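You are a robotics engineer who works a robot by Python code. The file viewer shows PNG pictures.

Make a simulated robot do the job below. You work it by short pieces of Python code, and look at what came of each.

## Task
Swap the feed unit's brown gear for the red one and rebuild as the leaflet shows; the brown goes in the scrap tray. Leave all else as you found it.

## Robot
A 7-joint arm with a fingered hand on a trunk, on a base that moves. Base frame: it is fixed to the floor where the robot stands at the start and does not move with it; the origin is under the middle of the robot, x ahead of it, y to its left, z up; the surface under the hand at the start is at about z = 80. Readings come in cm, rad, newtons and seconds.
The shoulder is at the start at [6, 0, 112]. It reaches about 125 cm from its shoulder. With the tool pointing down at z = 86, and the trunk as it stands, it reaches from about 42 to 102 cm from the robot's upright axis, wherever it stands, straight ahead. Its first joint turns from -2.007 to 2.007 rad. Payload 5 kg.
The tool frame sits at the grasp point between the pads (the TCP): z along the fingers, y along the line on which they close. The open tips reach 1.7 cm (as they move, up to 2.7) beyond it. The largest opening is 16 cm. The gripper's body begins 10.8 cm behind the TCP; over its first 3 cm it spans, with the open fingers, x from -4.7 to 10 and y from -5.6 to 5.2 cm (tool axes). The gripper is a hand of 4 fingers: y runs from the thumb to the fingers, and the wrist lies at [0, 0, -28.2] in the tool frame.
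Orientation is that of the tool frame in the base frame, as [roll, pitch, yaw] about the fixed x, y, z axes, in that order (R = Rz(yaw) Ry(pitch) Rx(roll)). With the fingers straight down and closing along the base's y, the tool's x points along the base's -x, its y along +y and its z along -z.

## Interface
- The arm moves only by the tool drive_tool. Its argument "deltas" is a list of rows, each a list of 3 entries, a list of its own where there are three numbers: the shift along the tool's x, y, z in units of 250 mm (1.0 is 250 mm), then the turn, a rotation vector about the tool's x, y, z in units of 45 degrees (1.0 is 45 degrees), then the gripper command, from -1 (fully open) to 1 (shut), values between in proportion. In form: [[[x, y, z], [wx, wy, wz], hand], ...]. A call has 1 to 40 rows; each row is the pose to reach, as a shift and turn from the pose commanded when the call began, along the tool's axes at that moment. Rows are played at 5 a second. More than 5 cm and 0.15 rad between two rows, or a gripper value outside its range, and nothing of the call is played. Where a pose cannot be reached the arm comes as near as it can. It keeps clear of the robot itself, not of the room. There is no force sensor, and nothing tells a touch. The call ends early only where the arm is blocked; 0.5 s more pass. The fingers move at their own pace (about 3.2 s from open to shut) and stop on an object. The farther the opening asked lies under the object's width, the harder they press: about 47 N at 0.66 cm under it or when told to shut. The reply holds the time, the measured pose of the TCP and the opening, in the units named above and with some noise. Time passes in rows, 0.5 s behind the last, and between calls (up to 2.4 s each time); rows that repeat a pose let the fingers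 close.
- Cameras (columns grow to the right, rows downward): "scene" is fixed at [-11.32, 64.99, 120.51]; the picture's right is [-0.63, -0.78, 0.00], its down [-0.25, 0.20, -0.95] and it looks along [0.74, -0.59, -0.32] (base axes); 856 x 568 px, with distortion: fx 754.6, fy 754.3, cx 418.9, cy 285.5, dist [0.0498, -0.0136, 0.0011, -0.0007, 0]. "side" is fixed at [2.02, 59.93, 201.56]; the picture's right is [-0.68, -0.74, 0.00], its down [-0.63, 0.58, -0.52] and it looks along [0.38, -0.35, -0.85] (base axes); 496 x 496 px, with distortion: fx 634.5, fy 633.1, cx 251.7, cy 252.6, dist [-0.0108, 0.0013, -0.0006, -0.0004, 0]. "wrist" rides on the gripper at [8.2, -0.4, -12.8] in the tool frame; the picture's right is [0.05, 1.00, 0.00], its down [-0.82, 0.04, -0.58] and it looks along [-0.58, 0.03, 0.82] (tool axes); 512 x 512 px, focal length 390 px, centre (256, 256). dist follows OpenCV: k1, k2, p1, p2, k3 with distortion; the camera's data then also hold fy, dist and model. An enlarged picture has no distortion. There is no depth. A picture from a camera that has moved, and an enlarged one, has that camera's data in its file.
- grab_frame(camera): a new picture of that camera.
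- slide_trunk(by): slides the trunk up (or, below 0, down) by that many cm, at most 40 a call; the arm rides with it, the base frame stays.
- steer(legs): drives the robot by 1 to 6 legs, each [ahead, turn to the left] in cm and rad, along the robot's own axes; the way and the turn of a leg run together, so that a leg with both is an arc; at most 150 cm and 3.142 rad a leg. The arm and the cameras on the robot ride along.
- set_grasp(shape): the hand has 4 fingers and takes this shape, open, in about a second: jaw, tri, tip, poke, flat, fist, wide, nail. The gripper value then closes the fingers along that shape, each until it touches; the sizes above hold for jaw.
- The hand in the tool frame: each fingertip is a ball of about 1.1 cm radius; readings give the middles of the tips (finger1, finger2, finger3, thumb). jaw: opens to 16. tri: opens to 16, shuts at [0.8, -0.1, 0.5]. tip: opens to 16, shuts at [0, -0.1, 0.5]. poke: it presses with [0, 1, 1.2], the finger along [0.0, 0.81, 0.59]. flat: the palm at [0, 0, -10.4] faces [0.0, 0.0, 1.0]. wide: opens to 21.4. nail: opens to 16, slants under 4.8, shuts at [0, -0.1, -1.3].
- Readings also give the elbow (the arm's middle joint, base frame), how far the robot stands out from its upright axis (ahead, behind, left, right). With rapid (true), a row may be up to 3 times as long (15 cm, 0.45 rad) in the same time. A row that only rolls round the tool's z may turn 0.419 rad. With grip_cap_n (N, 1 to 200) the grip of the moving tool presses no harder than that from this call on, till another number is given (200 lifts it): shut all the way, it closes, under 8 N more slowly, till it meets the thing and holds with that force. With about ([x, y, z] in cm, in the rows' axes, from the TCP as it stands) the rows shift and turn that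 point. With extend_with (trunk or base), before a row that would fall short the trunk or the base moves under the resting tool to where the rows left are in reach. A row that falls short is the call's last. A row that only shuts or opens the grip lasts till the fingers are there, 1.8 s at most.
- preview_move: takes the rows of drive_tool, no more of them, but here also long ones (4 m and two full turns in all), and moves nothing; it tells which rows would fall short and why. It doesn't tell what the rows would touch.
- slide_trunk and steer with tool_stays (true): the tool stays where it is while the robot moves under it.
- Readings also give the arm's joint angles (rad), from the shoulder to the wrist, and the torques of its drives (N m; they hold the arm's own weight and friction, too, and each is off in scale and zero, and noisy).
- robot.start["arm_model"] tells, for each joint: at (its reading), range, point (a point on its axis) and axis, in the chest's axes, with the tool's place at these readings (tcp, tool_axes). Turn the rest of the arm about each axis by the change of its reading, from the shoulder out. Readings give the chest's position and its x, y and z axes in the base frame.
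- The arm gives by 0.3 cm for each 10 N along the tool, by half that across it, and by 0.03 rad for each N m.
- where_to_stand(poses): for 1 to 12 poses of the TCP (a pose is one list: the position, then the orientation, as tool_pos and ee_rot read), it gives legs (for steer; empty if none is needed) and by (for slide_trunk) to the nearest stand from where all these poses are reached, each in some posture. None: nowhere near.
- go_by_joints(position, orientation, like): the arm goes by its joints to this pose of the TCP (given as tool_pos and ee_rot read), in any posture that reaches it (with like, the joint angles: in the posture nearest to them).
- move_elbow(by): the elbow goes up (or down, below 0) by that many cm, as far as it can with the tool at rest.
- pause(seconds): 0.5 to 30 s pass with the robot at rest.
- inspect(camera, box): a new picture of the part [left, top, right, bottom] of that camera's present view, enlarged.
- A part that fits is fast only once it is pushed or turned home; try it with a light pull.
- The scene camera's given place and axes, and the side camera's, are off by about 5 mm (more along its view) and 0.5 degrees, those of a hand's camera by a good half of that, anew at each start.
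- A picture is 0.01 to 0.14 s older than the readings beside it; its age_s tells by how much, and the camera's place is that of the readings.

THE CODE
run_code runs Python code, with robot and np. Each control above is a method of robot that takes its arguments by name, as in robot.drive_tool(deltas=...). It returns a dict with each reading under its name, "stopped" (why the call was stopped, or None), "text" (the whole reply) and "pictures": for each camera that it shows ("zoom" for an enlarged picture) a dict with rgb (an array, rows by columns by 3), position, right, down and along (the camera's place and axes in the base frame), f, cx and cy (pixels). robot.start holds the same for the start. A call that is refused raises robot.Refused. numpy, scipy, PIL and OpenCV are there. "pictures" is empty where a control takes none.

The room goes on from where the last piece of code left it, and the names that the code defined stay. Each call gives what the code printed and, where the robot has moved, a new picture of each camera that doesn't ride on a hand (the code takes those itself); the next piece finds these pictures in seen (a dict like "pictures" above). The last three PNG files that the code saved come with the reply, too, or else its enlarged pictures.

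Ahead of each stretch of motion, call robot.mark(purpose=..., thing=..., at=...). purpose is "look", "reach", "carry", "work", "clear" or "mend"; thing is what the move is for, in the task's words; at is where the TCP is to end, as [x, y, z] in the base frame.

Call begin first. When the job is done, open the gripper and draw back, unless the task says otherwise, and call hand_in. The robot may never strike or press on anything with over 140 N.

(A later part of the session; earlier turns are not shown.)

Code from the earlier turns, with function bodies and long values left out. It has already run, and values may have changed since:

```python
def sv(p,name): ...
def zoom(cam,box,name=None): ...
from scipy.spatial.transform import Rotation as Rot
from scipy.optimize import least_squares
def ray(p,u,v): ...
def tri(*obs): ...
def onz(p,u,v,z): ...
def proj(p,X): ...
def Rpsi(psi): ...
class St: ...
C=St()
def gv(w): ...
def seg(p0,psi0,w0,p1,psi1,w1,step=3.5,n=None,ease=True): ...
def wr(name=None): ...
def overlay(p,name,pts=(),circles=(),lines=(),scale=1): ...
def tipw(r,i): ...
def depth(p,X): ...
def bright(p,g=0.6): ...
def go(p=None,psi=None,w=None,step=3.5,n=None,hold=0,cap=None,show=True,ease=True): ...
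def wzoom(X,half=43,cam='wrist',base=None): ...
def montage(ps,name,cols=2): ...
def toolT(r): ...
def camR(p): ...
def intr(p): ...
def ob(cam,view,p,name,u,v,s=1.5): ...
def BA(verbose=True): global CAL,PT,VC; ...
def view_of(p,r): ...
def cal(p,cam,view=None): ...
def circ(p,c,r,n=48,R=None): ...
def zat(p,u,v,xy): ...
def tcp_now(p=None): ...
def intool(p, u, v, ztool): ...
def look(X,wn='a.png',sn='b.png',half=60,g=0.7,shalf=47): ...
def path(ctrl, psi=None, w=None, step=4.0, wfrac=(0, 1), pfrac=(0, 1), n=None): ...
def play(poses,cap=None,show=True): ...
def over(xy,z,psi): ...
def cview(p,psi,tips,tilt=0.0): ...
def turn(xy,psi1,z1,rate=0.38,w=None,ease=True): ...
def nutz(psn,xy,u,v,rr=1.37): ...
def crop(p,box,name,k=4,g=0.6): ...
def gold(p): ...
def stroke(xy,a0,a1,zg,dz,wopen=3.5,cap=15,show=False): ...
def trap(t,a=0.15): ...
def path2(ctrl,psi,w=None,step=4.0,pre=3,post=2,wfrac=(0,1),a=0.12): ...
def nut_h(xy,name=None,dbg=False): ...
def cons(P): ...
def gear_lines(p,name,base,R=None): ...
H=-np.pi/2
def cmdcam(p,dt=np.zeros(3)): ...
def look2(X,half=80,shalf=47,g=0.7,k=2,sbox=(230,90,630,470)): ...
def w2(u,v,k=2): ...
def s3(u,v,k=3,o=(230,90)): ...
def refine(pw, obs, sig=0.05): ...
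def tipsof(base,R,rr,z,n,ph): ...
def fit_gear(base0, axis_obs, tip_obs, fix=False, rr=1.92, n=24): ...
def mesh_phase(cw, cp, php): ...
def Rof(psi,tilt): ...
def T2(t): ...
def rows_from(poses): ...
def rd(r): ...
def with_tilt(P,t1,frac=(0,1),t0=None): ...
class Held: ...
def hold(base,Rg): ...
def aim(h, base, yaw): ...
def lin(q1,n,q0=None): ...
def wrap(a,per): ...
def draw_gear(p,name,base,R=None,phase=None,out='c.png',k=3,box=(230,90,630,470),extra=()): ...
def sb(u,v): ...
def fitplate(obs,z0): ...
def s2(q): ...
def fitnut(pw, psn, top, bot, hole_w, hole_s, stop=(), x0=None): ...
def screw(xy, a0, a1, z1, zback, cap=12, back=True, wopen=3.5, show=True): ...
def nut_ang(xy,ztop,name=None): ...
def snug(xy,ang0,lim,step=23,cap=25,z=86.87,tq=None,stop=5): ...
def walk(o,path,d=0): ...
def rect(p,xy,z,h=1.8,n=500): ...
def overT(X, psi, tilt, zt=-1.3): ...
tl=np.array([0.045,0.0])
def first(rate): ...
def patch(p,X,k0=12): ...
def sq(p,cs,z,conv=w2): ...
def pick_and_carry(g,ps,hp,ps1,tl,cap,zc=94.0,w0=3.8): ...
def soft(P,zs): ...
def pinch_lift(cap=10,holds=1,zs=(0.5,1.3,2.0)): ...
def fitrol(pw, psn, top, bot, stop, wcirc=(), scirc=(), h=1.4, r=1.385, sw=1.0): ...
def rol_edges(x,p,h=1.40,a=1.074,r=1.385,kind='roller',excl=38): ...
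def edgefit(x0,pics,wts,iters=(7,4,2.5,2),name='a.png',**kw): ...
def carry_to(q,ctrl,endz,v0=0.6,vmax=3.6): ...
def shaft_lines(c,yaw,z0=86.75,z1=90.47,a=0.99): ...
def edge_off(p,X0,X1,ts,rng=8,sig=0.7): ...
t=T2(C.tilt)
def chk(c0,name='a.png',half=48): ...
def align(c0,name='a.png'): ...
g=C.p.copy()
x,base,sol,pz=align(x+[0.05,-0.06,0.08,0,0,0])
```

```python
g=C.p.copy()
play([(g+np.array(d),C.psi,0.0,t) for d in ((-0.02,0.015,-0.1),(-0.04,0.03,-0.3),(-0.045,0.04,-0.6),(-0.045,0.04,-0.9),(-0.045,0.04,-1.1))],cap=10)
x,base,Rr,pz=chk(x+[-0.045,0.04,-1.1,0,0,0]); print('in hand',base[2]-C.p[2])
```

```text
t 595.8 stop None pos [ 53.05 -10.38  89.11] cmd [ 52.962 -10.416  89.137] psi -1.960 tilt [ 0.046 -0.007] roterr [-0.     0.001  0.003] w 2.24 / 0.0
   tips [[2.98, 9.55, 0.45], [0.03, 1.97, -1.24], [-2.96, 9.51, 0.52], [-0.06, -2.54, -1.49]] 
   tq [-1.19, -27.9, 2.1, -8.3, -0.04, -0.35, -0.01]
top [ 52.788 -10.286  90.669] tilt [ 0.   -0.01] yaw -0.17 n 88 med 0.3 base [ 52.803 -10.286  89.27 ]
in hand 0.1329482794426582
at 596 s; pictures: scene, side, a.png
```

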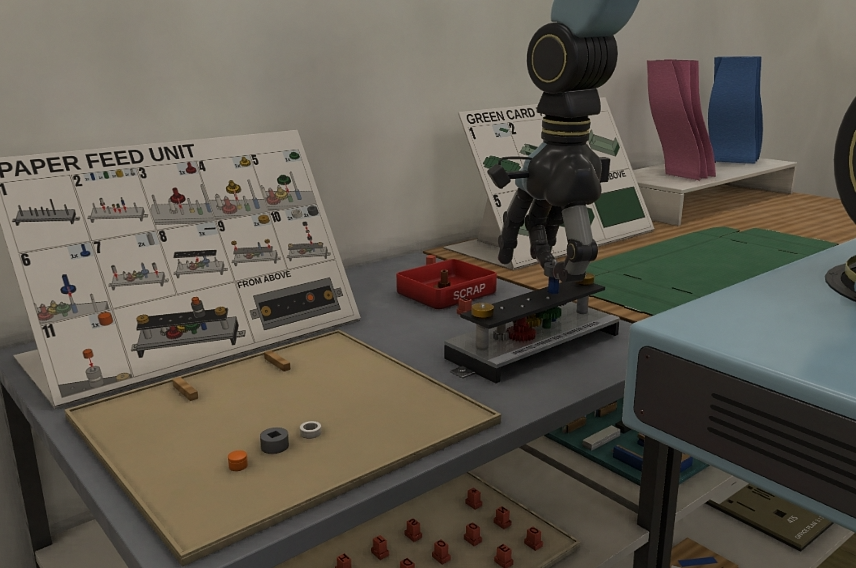

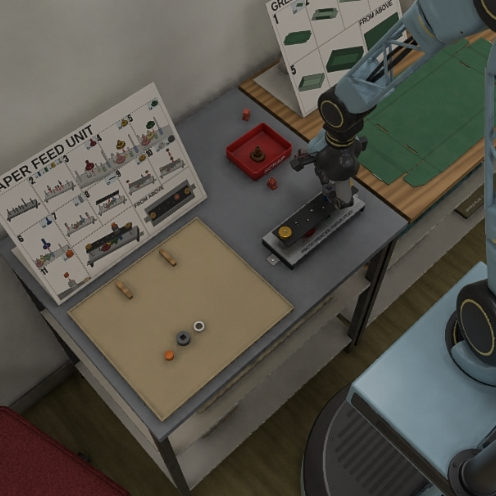

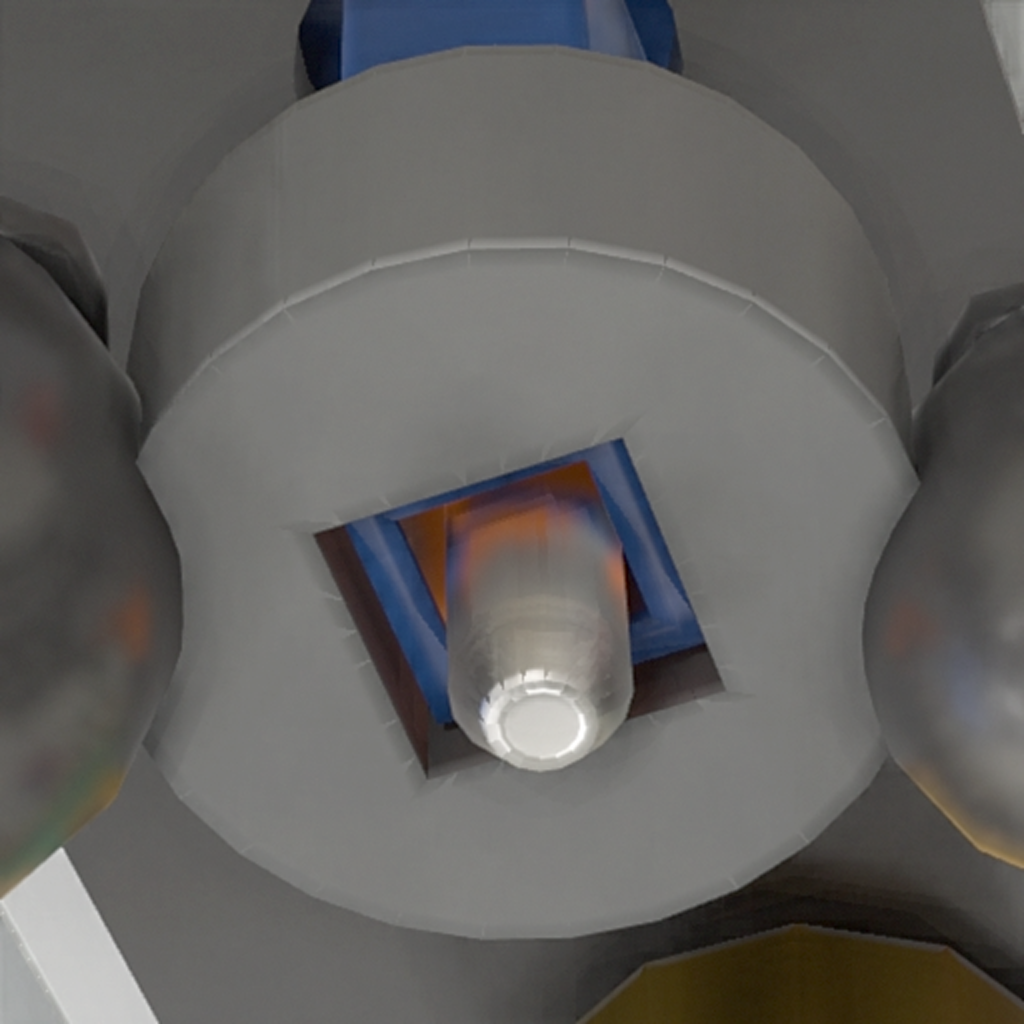

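```python
g=C.p+[0.015,0,0]
play([(np.r_[g[:2],z],C.psi,0.0,t) for z in (88.8,88.25,87.65,87.15,86.88,86.78)],cap=10)
x,base,Rr,pz=chk(np.r_[x[:2],86.78+1.533,x[3:]],half=60); print('in hand',base[2]-C.p[2])
if abs(base[2]-C.p[2]-0.133)<0.06:
    robot.mark(purpose='clear',thing='first roller',at=[52.9,-10.4,93.0])
    play([(C.p.copy(),C.psi,3.6,t)],cap=10)
    pw,psn=look2([52.81,-10.27,87.5],half=80)
```

```text
t 597.1 stop None pos [ 53.02 -10.35  86.77] cmd [ 52.977 -10.416  86.78 ] psi -1.960 tilt [ 0.046 -0.007] roterr [0.001 0.    0.003] w 2.24 / 0.0
   tips [[2.98, 9.55, 0.45], [0.03, 1.97, -1.24], [-2.96, 9.51, 0.52], [-0.06, -2.54, -1.49]] 
   tq [-1.86, -27.48, 1.44, -7.63, -0.2, -0.57, -0.02]
top [ 52.744 -10.275  88.322] tilt [-0.002 -0.076] yaw 2.01 n 58 med 0.38 base [ 52.85  -10.277  86.926]
in hand 0.14618644982486728
t 598.7 stop None pos [ 53.02 -10.34  86.77] cmd [ 52.977 -10.416  86.78 ] psi -1.960 tilt [ 0.046 -0.007] roterr [ 0.003 -0.001  0.003] w 3.63 / 3.6
   tips [[3.02, 12.48, -1.34], [0.01, 2.76, -1.26], [-3.0, 12.26, -1.37], [-0.06, -3.07, -1.39]] 
   tq [-1.56, -28.14, 1.43, -7.32, -0.05, -0.44, 0.01]
at 599 s; pictures: scene, side, a.png, b.png
```

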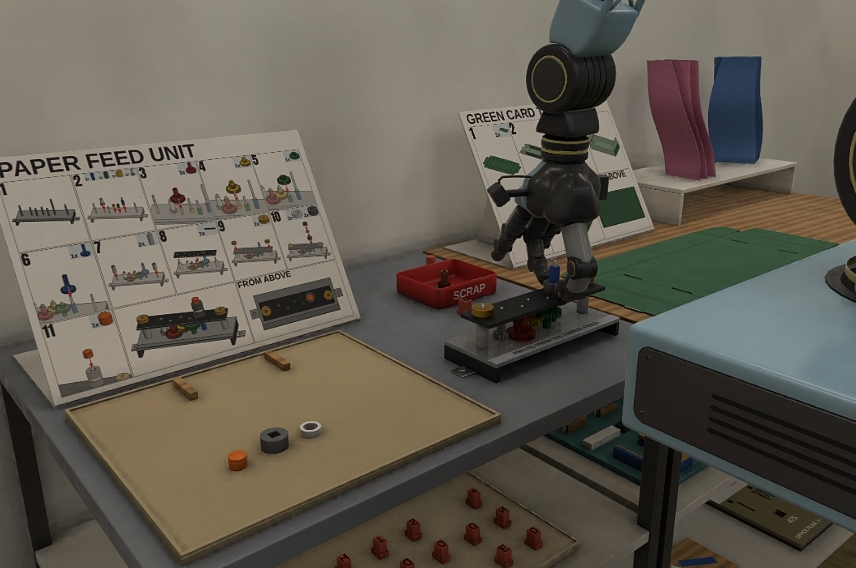

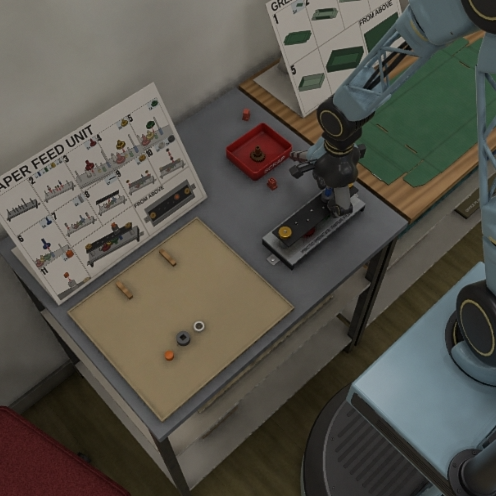

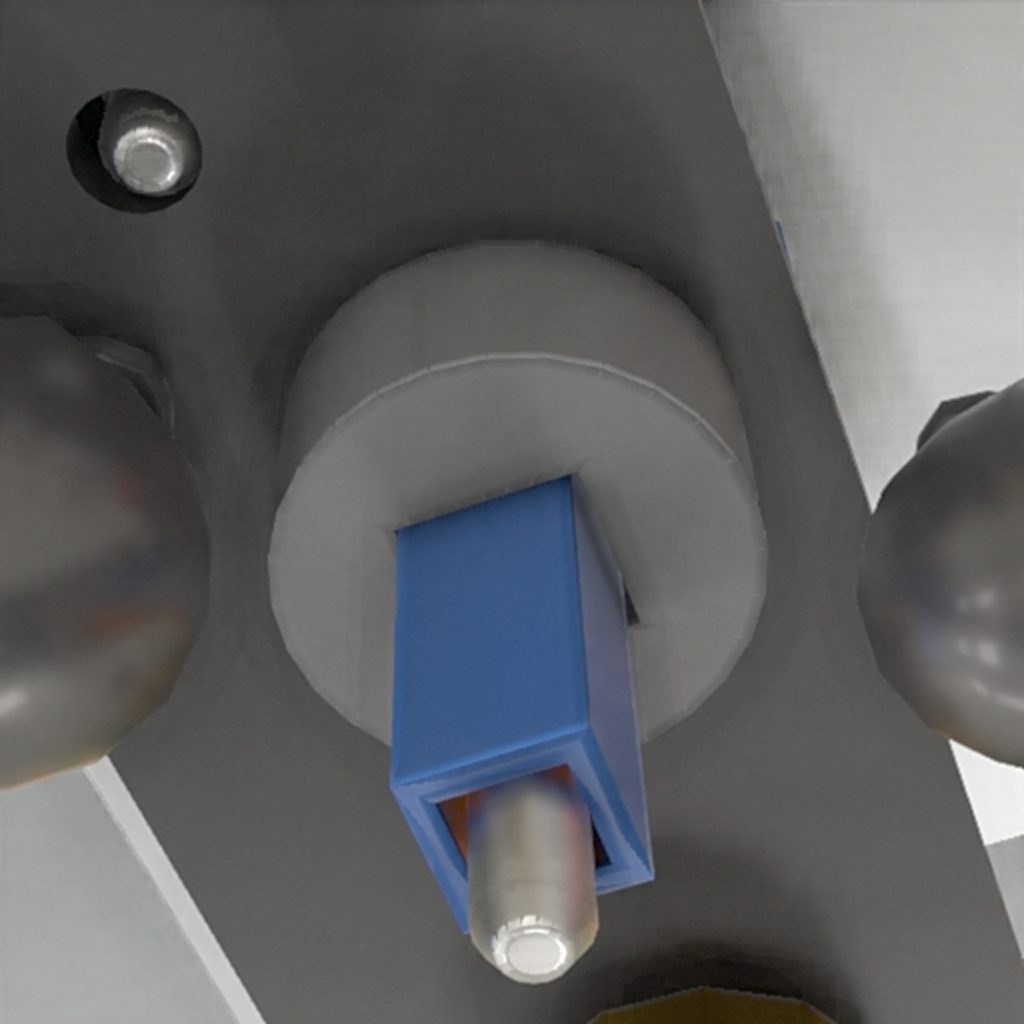

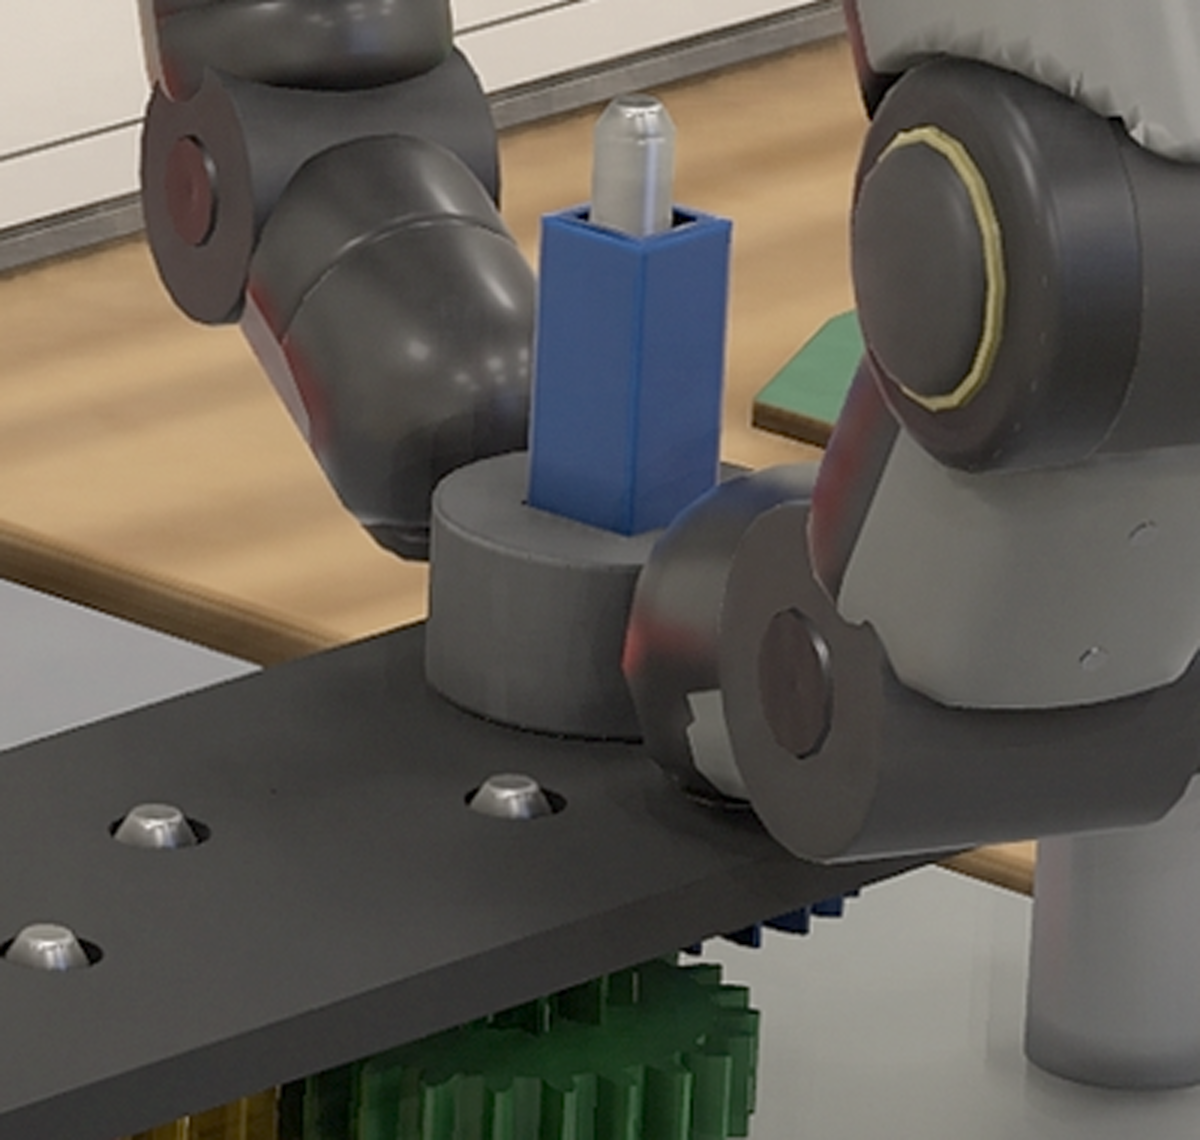

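```python
sp=np.array([50.30,29.90]); gp=overT([*sp,80.74],H,tl,zt=-0.5); print(gp)
robot.mark(purpose='reach',thing='white spacer',at=gp.tolist())
P=path([C.p+[0,0,6.0],[52.6,-6,93.6],[51,17,92.5],gp+[0,0,6.5],gp],H,3.3,step=3.8,pfrac=(0.2,0.75),wfrac=(0.3,0.7))
P=with_tilt(P,tl,(0.3,0.8)); print(len(P),[np.round(q[0],1).tolist() for q in P])
assert all(q[0][2]>92.0 or abs(q[0][1]-C.p[1])<0.9 for q in P if q[0][1]<-7.5)
play(P,cap=6)
pw,psn=look2([*sp,81.3],half=60)
```

```text
[50.452 29.88  80.74 ]
21 [[53.0, -10.4, 87.1], [53.0, -10.4, 88.1], [53.0, -10.4, 89.7], [52.9, -10.1, 91.7], [52.8, -8.2, 93.2], [52.6, -5.4, 93.4], [52.3, -2.2, 93.3], [52.1, 1.2, 93.2], [51.9, 4.7, 93.1], [51.6, 8.4, 92.9], [51.4, 12.1, 92.5], [51.1, 15.7, 92.0], [50.9, 19.2, 91.2], [50.8, 22.4, 90.3], [50.6, 25.4, 89.0], [50.5, 27.8, 87.5], [50.5, 29.4, 85.6], [50.5, 29.8, 83.6], [50.5, 29.9, 82.1], [50.5, 29.9, 81.1], [50.5, 29.9, 80.7]]
t 603.2 stop None pos [50.36 30.02 80.67] cmd [50.452 29.88  80.74 ] psi -1.571 tilt [0.045 0.   ] roterr [ 0.    -0.001  0.002] w 3.39 / 3.3
   tips [[3.01, 12.22, -1.17], [0.04, 2.65, -1.29], [-3.0, 12.54, -1.54], [0.05, -2.89, -1.33]] 
   tq [-1.35, -31.82, 2.23, -6.01, -0.09, -0.55, -0.02]
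at 603 s; pictures: scene, side, a.png, b.png
```

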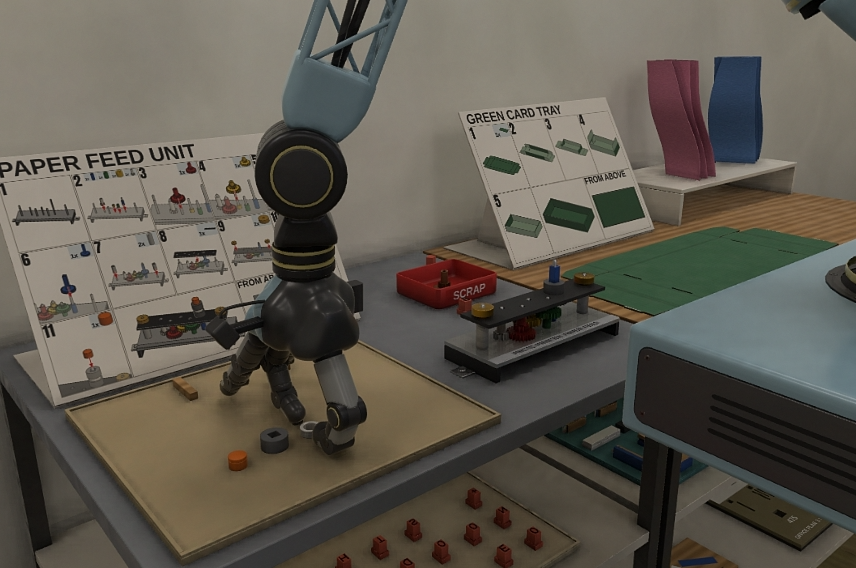

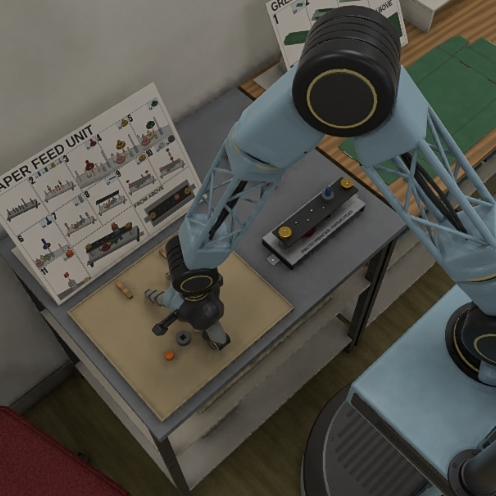

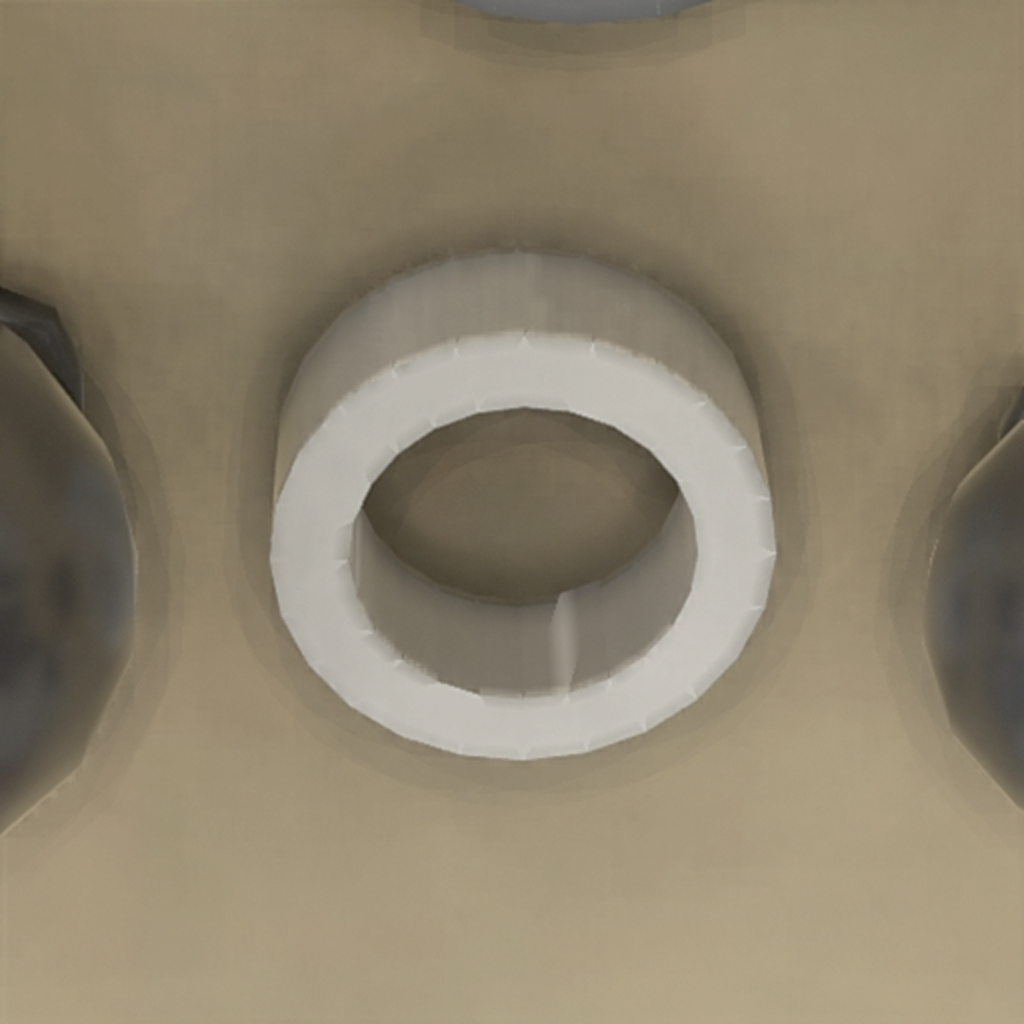

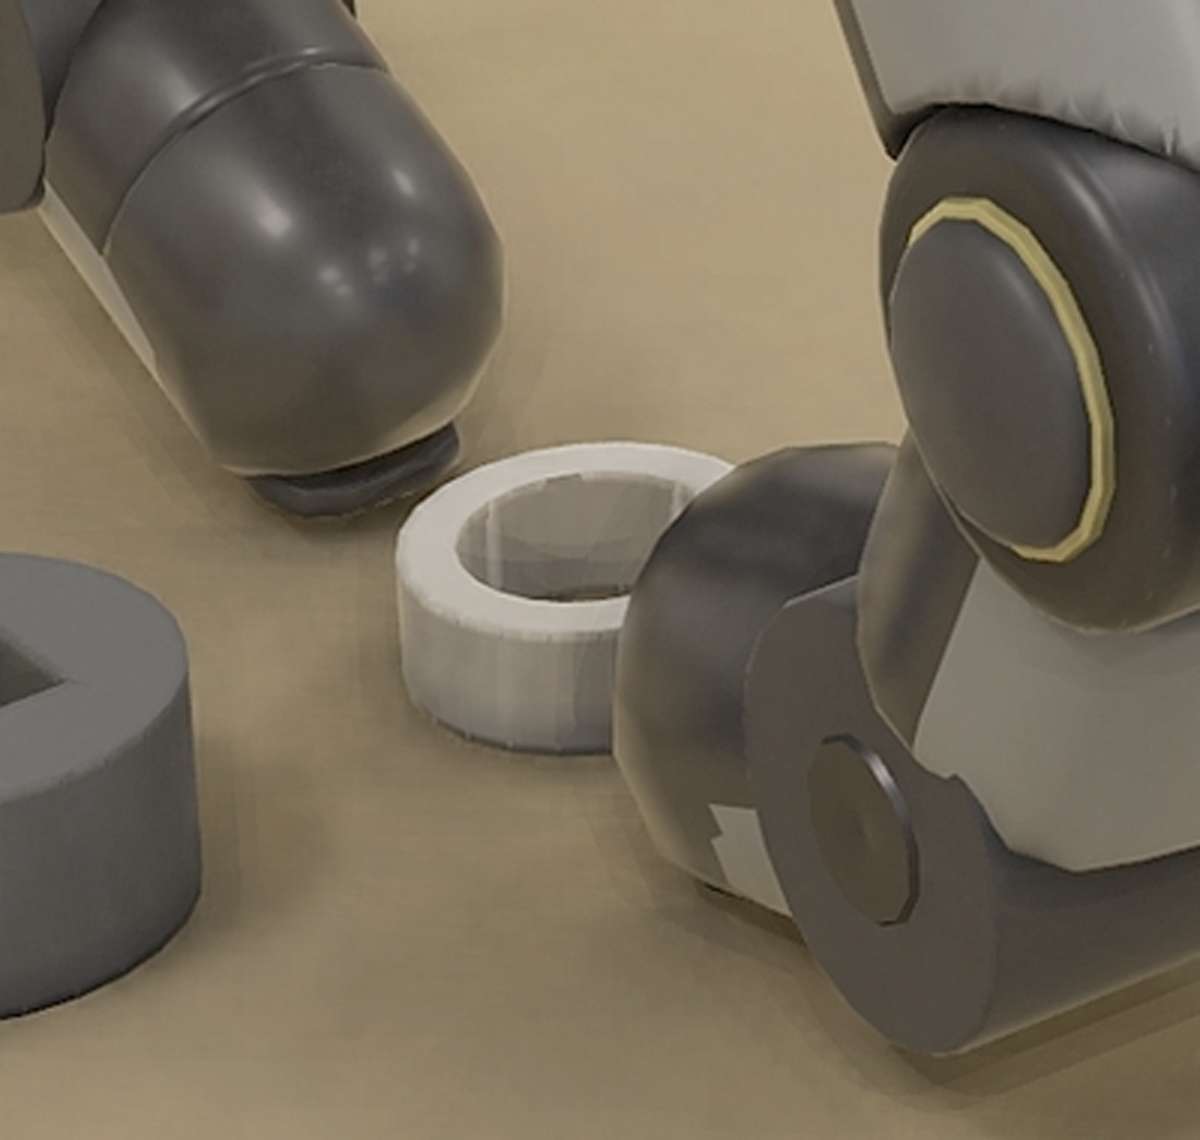

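```python
kwS=dict(h=0.8,a=1.55,r=1.095,kind='spacer')
xs,bs,Rs=edgefit([50.33,29.9,81.63,0,0,0],[pw],[1.0],name=None,iters=(12,6,3,2),**kwS); print(Rof(C.psi,C.tilt).T@(bs-C.p))
g=pinch_lift(cap=8,holds=1)
pw,psn=look2([*sp,83.3],half=60)
xs,bs,Rs=edgefit(xs+[0,0,2,0,0,0],[pw,psn],[1.0,0.001],name='c.png',iters=(14,8,4,2),**kwS); print(Rof(C.psi,C.tilt).T@(bs-C.p))
```

```text
top [50.347 30.704 83.003] tilt [0.044 0.158] yaw -40.45 n 8 med 0.07 base [50.22  30.738 82.214]
[ 0.858 -0.165 -1.483]
t 605.7 stop None pos [50.6  30.15 82.65] cmd [50.452 29.88  82.74 ] psi -1.571 tilt [0.045 0.   ] roterr [ 0.002 -0.004  0.001] w 1.1 / 0.0
   tips [[3.01, 10.8, -0.06], [-0.04, 1.34, -1.21], [-2.98, 10.55, -0.05], [0.08, -2.04, -1.38]] 
   tq [-0.67, -32.93, 2.66, -6.83, -0.13, -0.35, -0.07]
took 2.5
top [50.234 30.677 84.966] tilt [0.095 0.157] yaw -27.21 n 35 med 0.31 base [50.109 30.752 84.179]
[ 0.872 -0.279 -1.453]
at 606 s; pictures: scene, side, a.png, b.png, c.png
```

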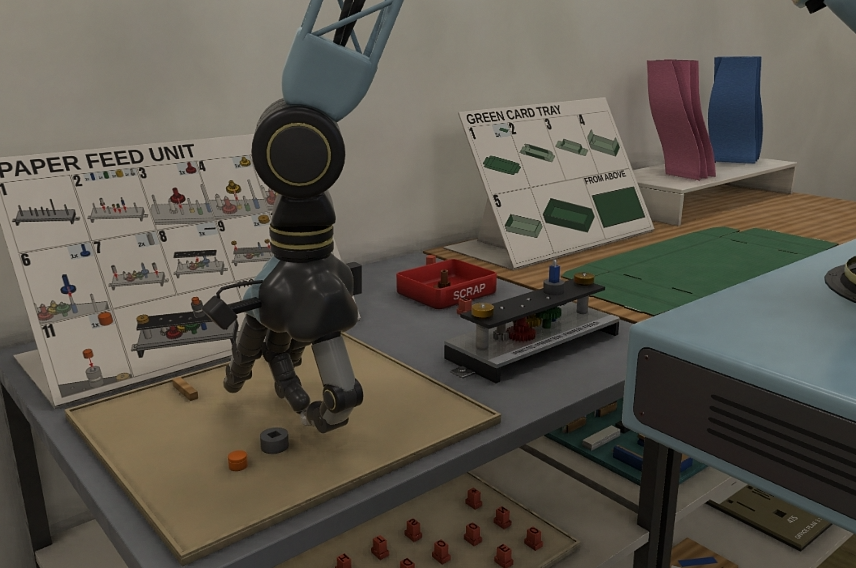

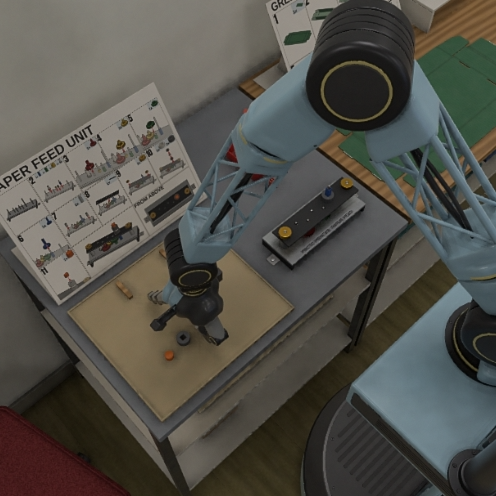

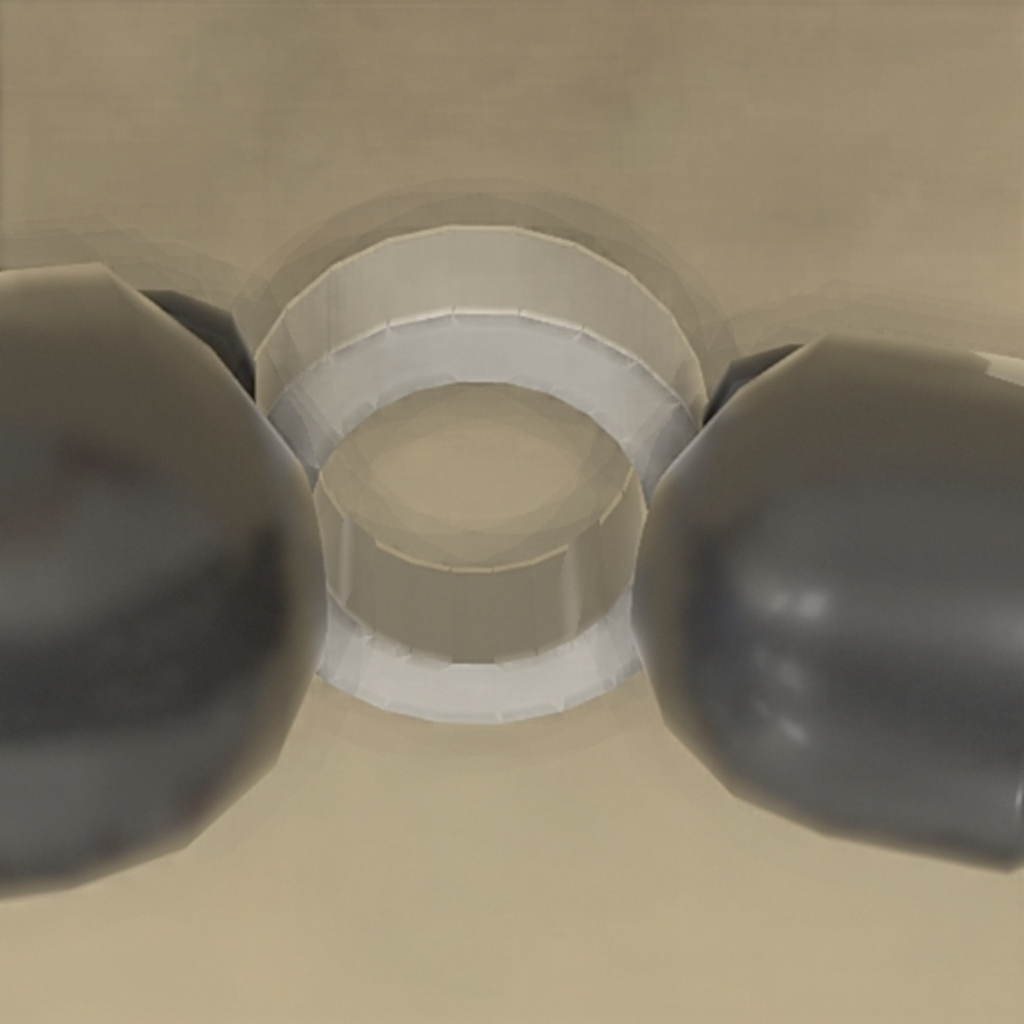

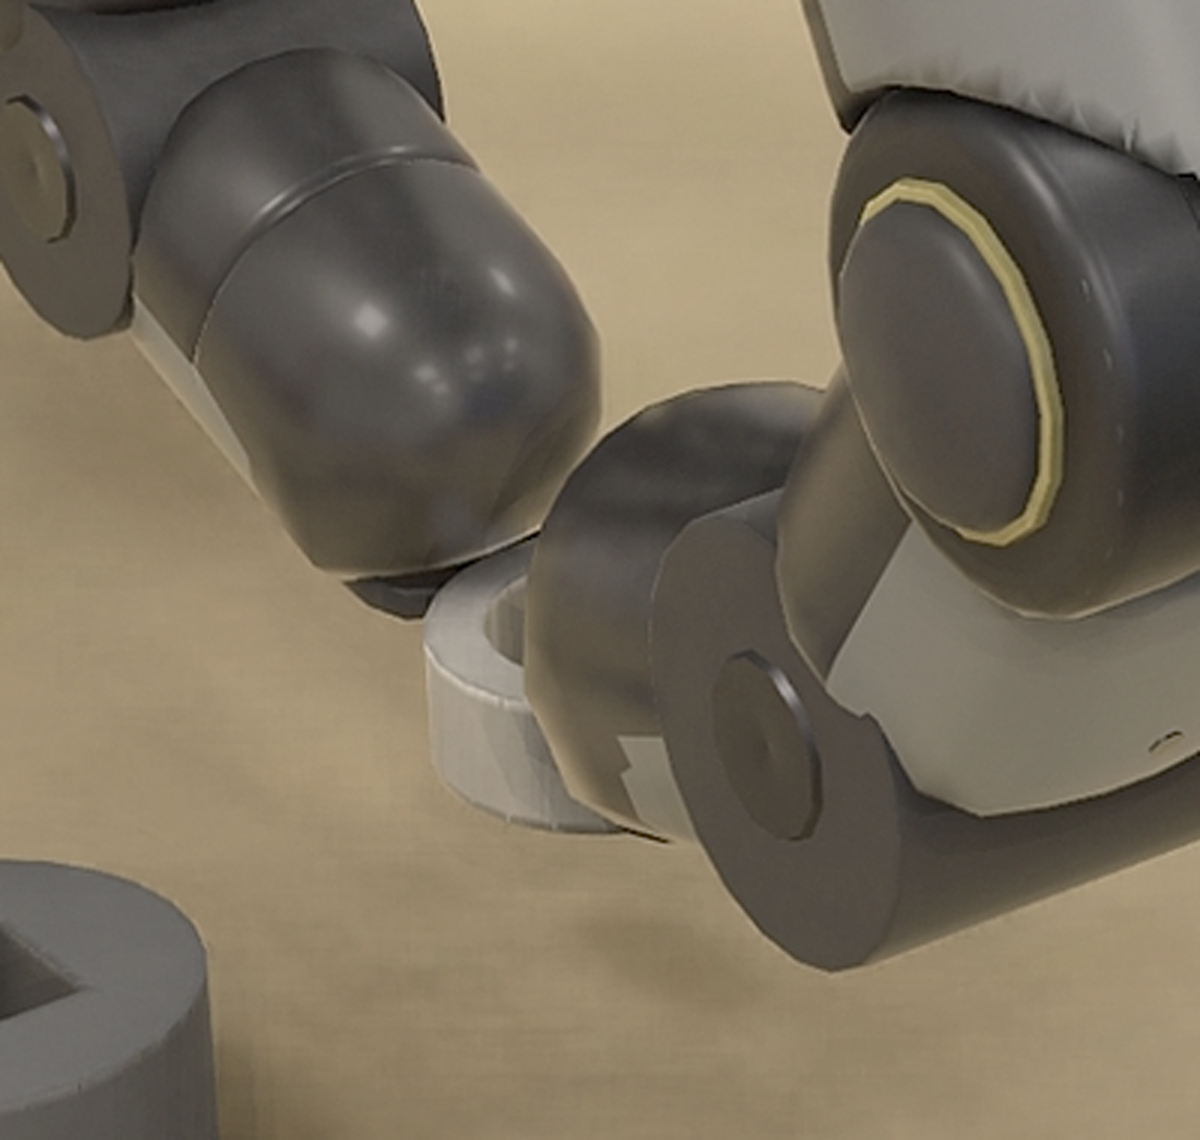

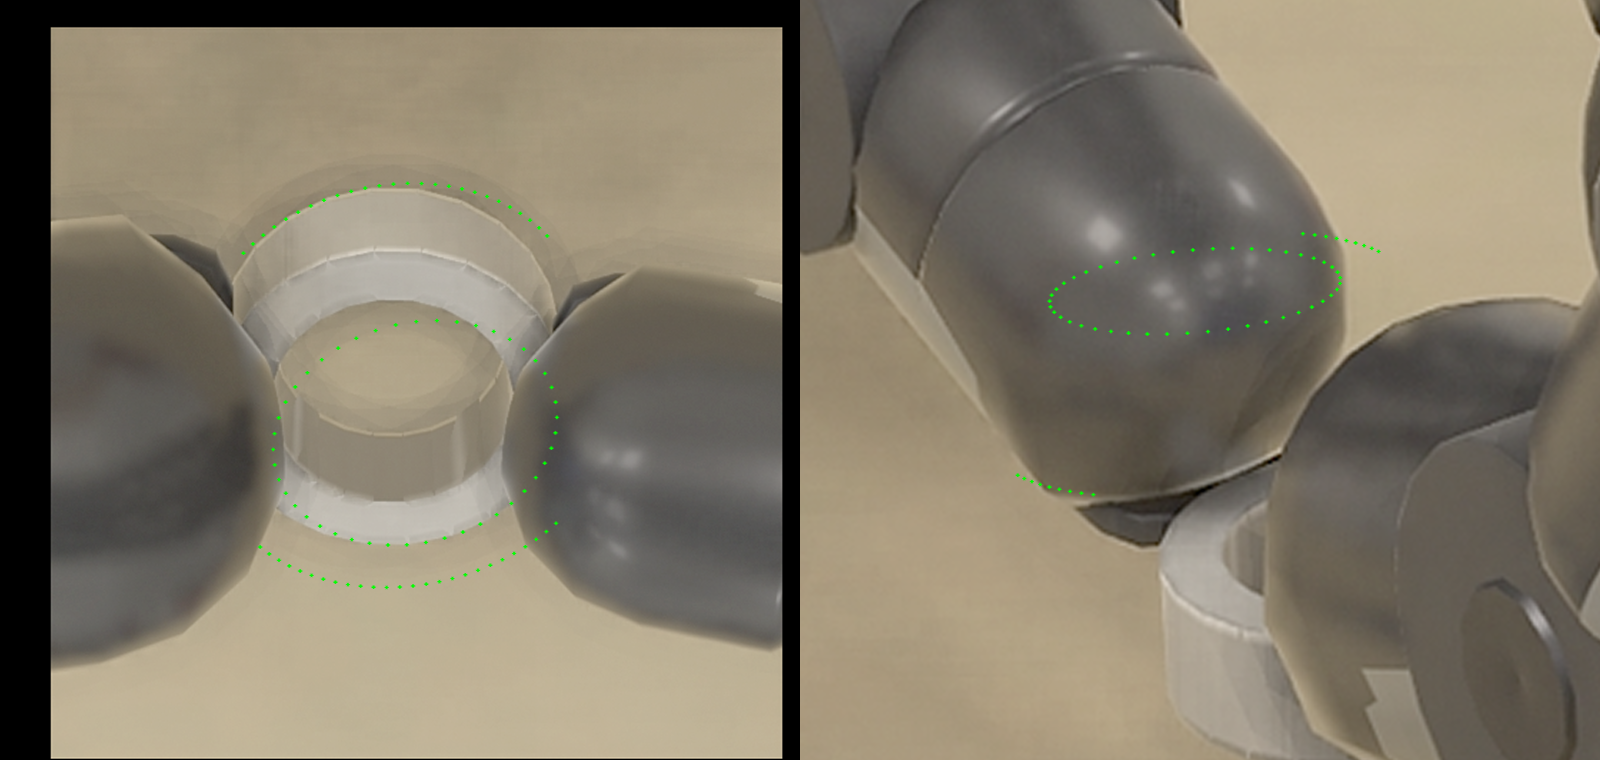

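```python
def fitring(obs,x0,h,ro,ri):
    # obs: (picture, (u,v), radius key 'o'/'i', 0 top | 1 bottom, weight)
    def Rm(x): return Rot.from_rotvec([x[3],x[4],0]).as_matrix()
    def f(x):
        o=[]
        for p,uv,k,lv,w in obs:
            L=np.array(circ(p,x[:3]-Rm(x)[:,2]*h*lv,ro if k=='o' else ri,n=240,R=Rm(x))); i=np.argmin(((L[:-1]-uv)**2).sum(1)); t_=L[i+1]-L[i]; n=np.array([t_[1],-t_[0]])/np.linalg.norm(t_); o.append(w*n@(L[i]-uv))
        return np.array(o)
    s=least_squares(f,np.r_[x0,0,0],diff_step=None,x_scale=[1,1,1,.5,.5],jac='3-point'); x=s.x; R=Rm(x); base=x[:3]-R[:,2]*h
    print('top',x[:3],'tilt',np.round(x[3:5],3),'res',np.round(s.fun,1),'base',base,'tool',Rof(C.psi,C.tilt).T@(base-C.p)); return x,base,R
def W2(pw,k,lv,pts,w=1): return [(pw,np.array(w2(*q)),k,lv,w) for q in pts]
def S3(ps,k,lv,pts,w=1): return [(ps,np.array(s3(*q)),k,lv,w) for q in pts]
ob_=W2(pw,'o',1,[(485,226),(332,268),(632,276),(258,355),(703,385)])+W2(pw,'o',0,[(485,309),(330,355),(640,365),(480,724),(330,680),(620,678)])+W2(pw,'i',0,[(485,382),(370,412),(595,415),(480,664),(370,630),(580,635)])+W2(pw,'i',1,[(470,572),(378,545),(568,549)])
fitring(ob_,[50.2,29.9,83.2],0.8,1.095,0.775)
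xs,bs,Rs=fitring(ob_+S3(psn,'o',1,[(560,831),(470,803)])+S3(psn,'o',0,[(520,706),(460,578),(426,645)]),[50.2,29.9,83.2],0.8,1.095,0.775)
```

```text
top [50.174 29.592 82.953] tilt [-0.006 -0.002] res [ 0.3  0.7  0.8  0.4  0.1  1.7  0.3 -0.4  1.4  0.2 -1.4 -2.8 -1.  -0.1 -0.8 -1.6 -0.6  0.4  0.5  1.2] base [50.176 29.587 82.153] tool [-0.293 -0.303  0.574]
top [50.17  29.696 83.121] tilt [ 0.004 -0.003] res [-1.4 -0.9 -1.2 -1.1 -1.9  1.4 -0.3 -1.3  0.4 -1.  -2.8 -2.8 -1.3 -0.7 -1.7 -2.5 -1.8  0.9  0.7  1.2 -0.5  1.   1.9  2.   4.4] base [50.172 29.699 82.321] tool [-0.181 -0.299  0.406]
at 606 s; pictures: none, as the robot has not moved
```

```python
allo=ob_+S3(psn,'o',1,[(560,831),(470,803)])+S3(psn,'o',0,[(520,706),(460,578),(426,645)])
import io,contextlib
best=None
for ro in np.arange(1.05,1.12,0.01):
    for ri in np.arange(0.73,0.80,0.01):
        with contextlib.redirect_stdout(io.StringIO()) as so: r_=fitring(allo,[50.17,29.75,83.2],0.8,ro,ri)
        e=np.array([float(v) for v in so.getvalue().split('res [')[1].split(']')[0].split()]); e=(e**2).mean()
        if best is None or e<best[0]: best=(e,ro,ri)
print(best); xs,bs,Rs=fitring(allo,[50.17,29.75,83.2],0.8,best[1],best[2])
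hS=hold(bs,Rs); q=aim(hS,[52.79,-10.27,90.72],0.0); print(q,np.degrees(q[1]))
```

```text
(np.float64(1.6388), np.float64(1.08), np.float64(0.75))
top [50.167 29.729 83.16 ] tilt [-0.024 -0.004] res [-0.5  0.3  0.3  0.4 -0.2  0.  -1.  -1.5  0.2 -0.7 -2.4 -2.5 -0.4  0.5 -0.3 -0.7  0.   0.4  1.   1.3  0.4  1.5  1.9  1.   3.7] base [50.17  29.709 82.361] tool [-0.171 -0.299  0.366]
(array([ 53.073, -10.109,  91.102]), -1.5713475937727712, 0.0, array([ 0.041, -0.025])) -90.03158527121715
at 606 s; pictures: none, as the robot has not moved
```

```python
hS=hold(bs+[0,-0.01,-0.02],Rot.from_rotvec([-0.01,-0.003,0]).as_matrix()); q=aim(hS,[52.79,-10.265,90.70],0.0); hp=q[0]; print(q)
robot.mark(purpose='carry',thing='white spacer',at=[hp[0],hp[1],88.8])
P=carry_to(q,[C.p+[0,0,6.0],[51.5,14,93.6],[hp[0],hp[1]+3,94.2],[hp[0],hp[1],94.0]],[hp[2]+1.0,hp[2]+0.5,hp[2]+0.15,hp[2]],v0=0.4,vmax=3.2)
print([np.round(r[0],2).tolist() for r in P])
play(P,cap=8)
pw,psn=look2([52.81,-10.27,91.0],half=60)
```

```text
(array([ 53.073, -10.088,  91.1  ]), -1.5710213592183093, 0.0, array([ 0.042, -0.01 ]))
[[50.45, 29.88, 83.74], [50.46, 29.84, 85.33], [50.5, 29.16, 87.38], [50.64, 27.03, 89.13], [50.83, 24.13, 90.43], [51.03, 21.11, 91.42], [51.24, 18.03, 92.2], [51.46, 14.91, 92.82], [51.68, 11.77, 93.28], [51.91, 8.61, 93.61], [52.14, 5.44, 93.83], [52.37, 2.28, 93.93], [52.58, -0.57, 94.01], [52.76, -3.1, 94.07], [52.91, -5.32, 94.11], [53.02, -7.22, 94.13], [53.07, -8.79, 94.08], [53.07, -9.89, 93.6], [53.07, -10.09, 92.75], [53.07, -10.09, 92.1], [53.07, -10.09, 91.6], [53.07, -10.09, 91.25], [53.07, -10.09, 91.1]]
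t 610.6 stop None pos [53.19 -9.75 91.14] cmd [ 53.073 -10.088  91.1  ] psi -1.571 tilt [ 0.042 -0.01 ] roterr [-0.     0.     0.002] w 1.01 / 0.0
   tips [[3.09, 10.62, 0.0], [0.06, 1.39, -1.13], [-2.95, 10.4, 0.06], [0.08, -2.04, -1.38]] 
   tq [-2.57, -26.26, 2.33, -7.84, -0.1, -0.61, 0.06]
at 611 s; pictures: scene, side, a.png, b.png
```

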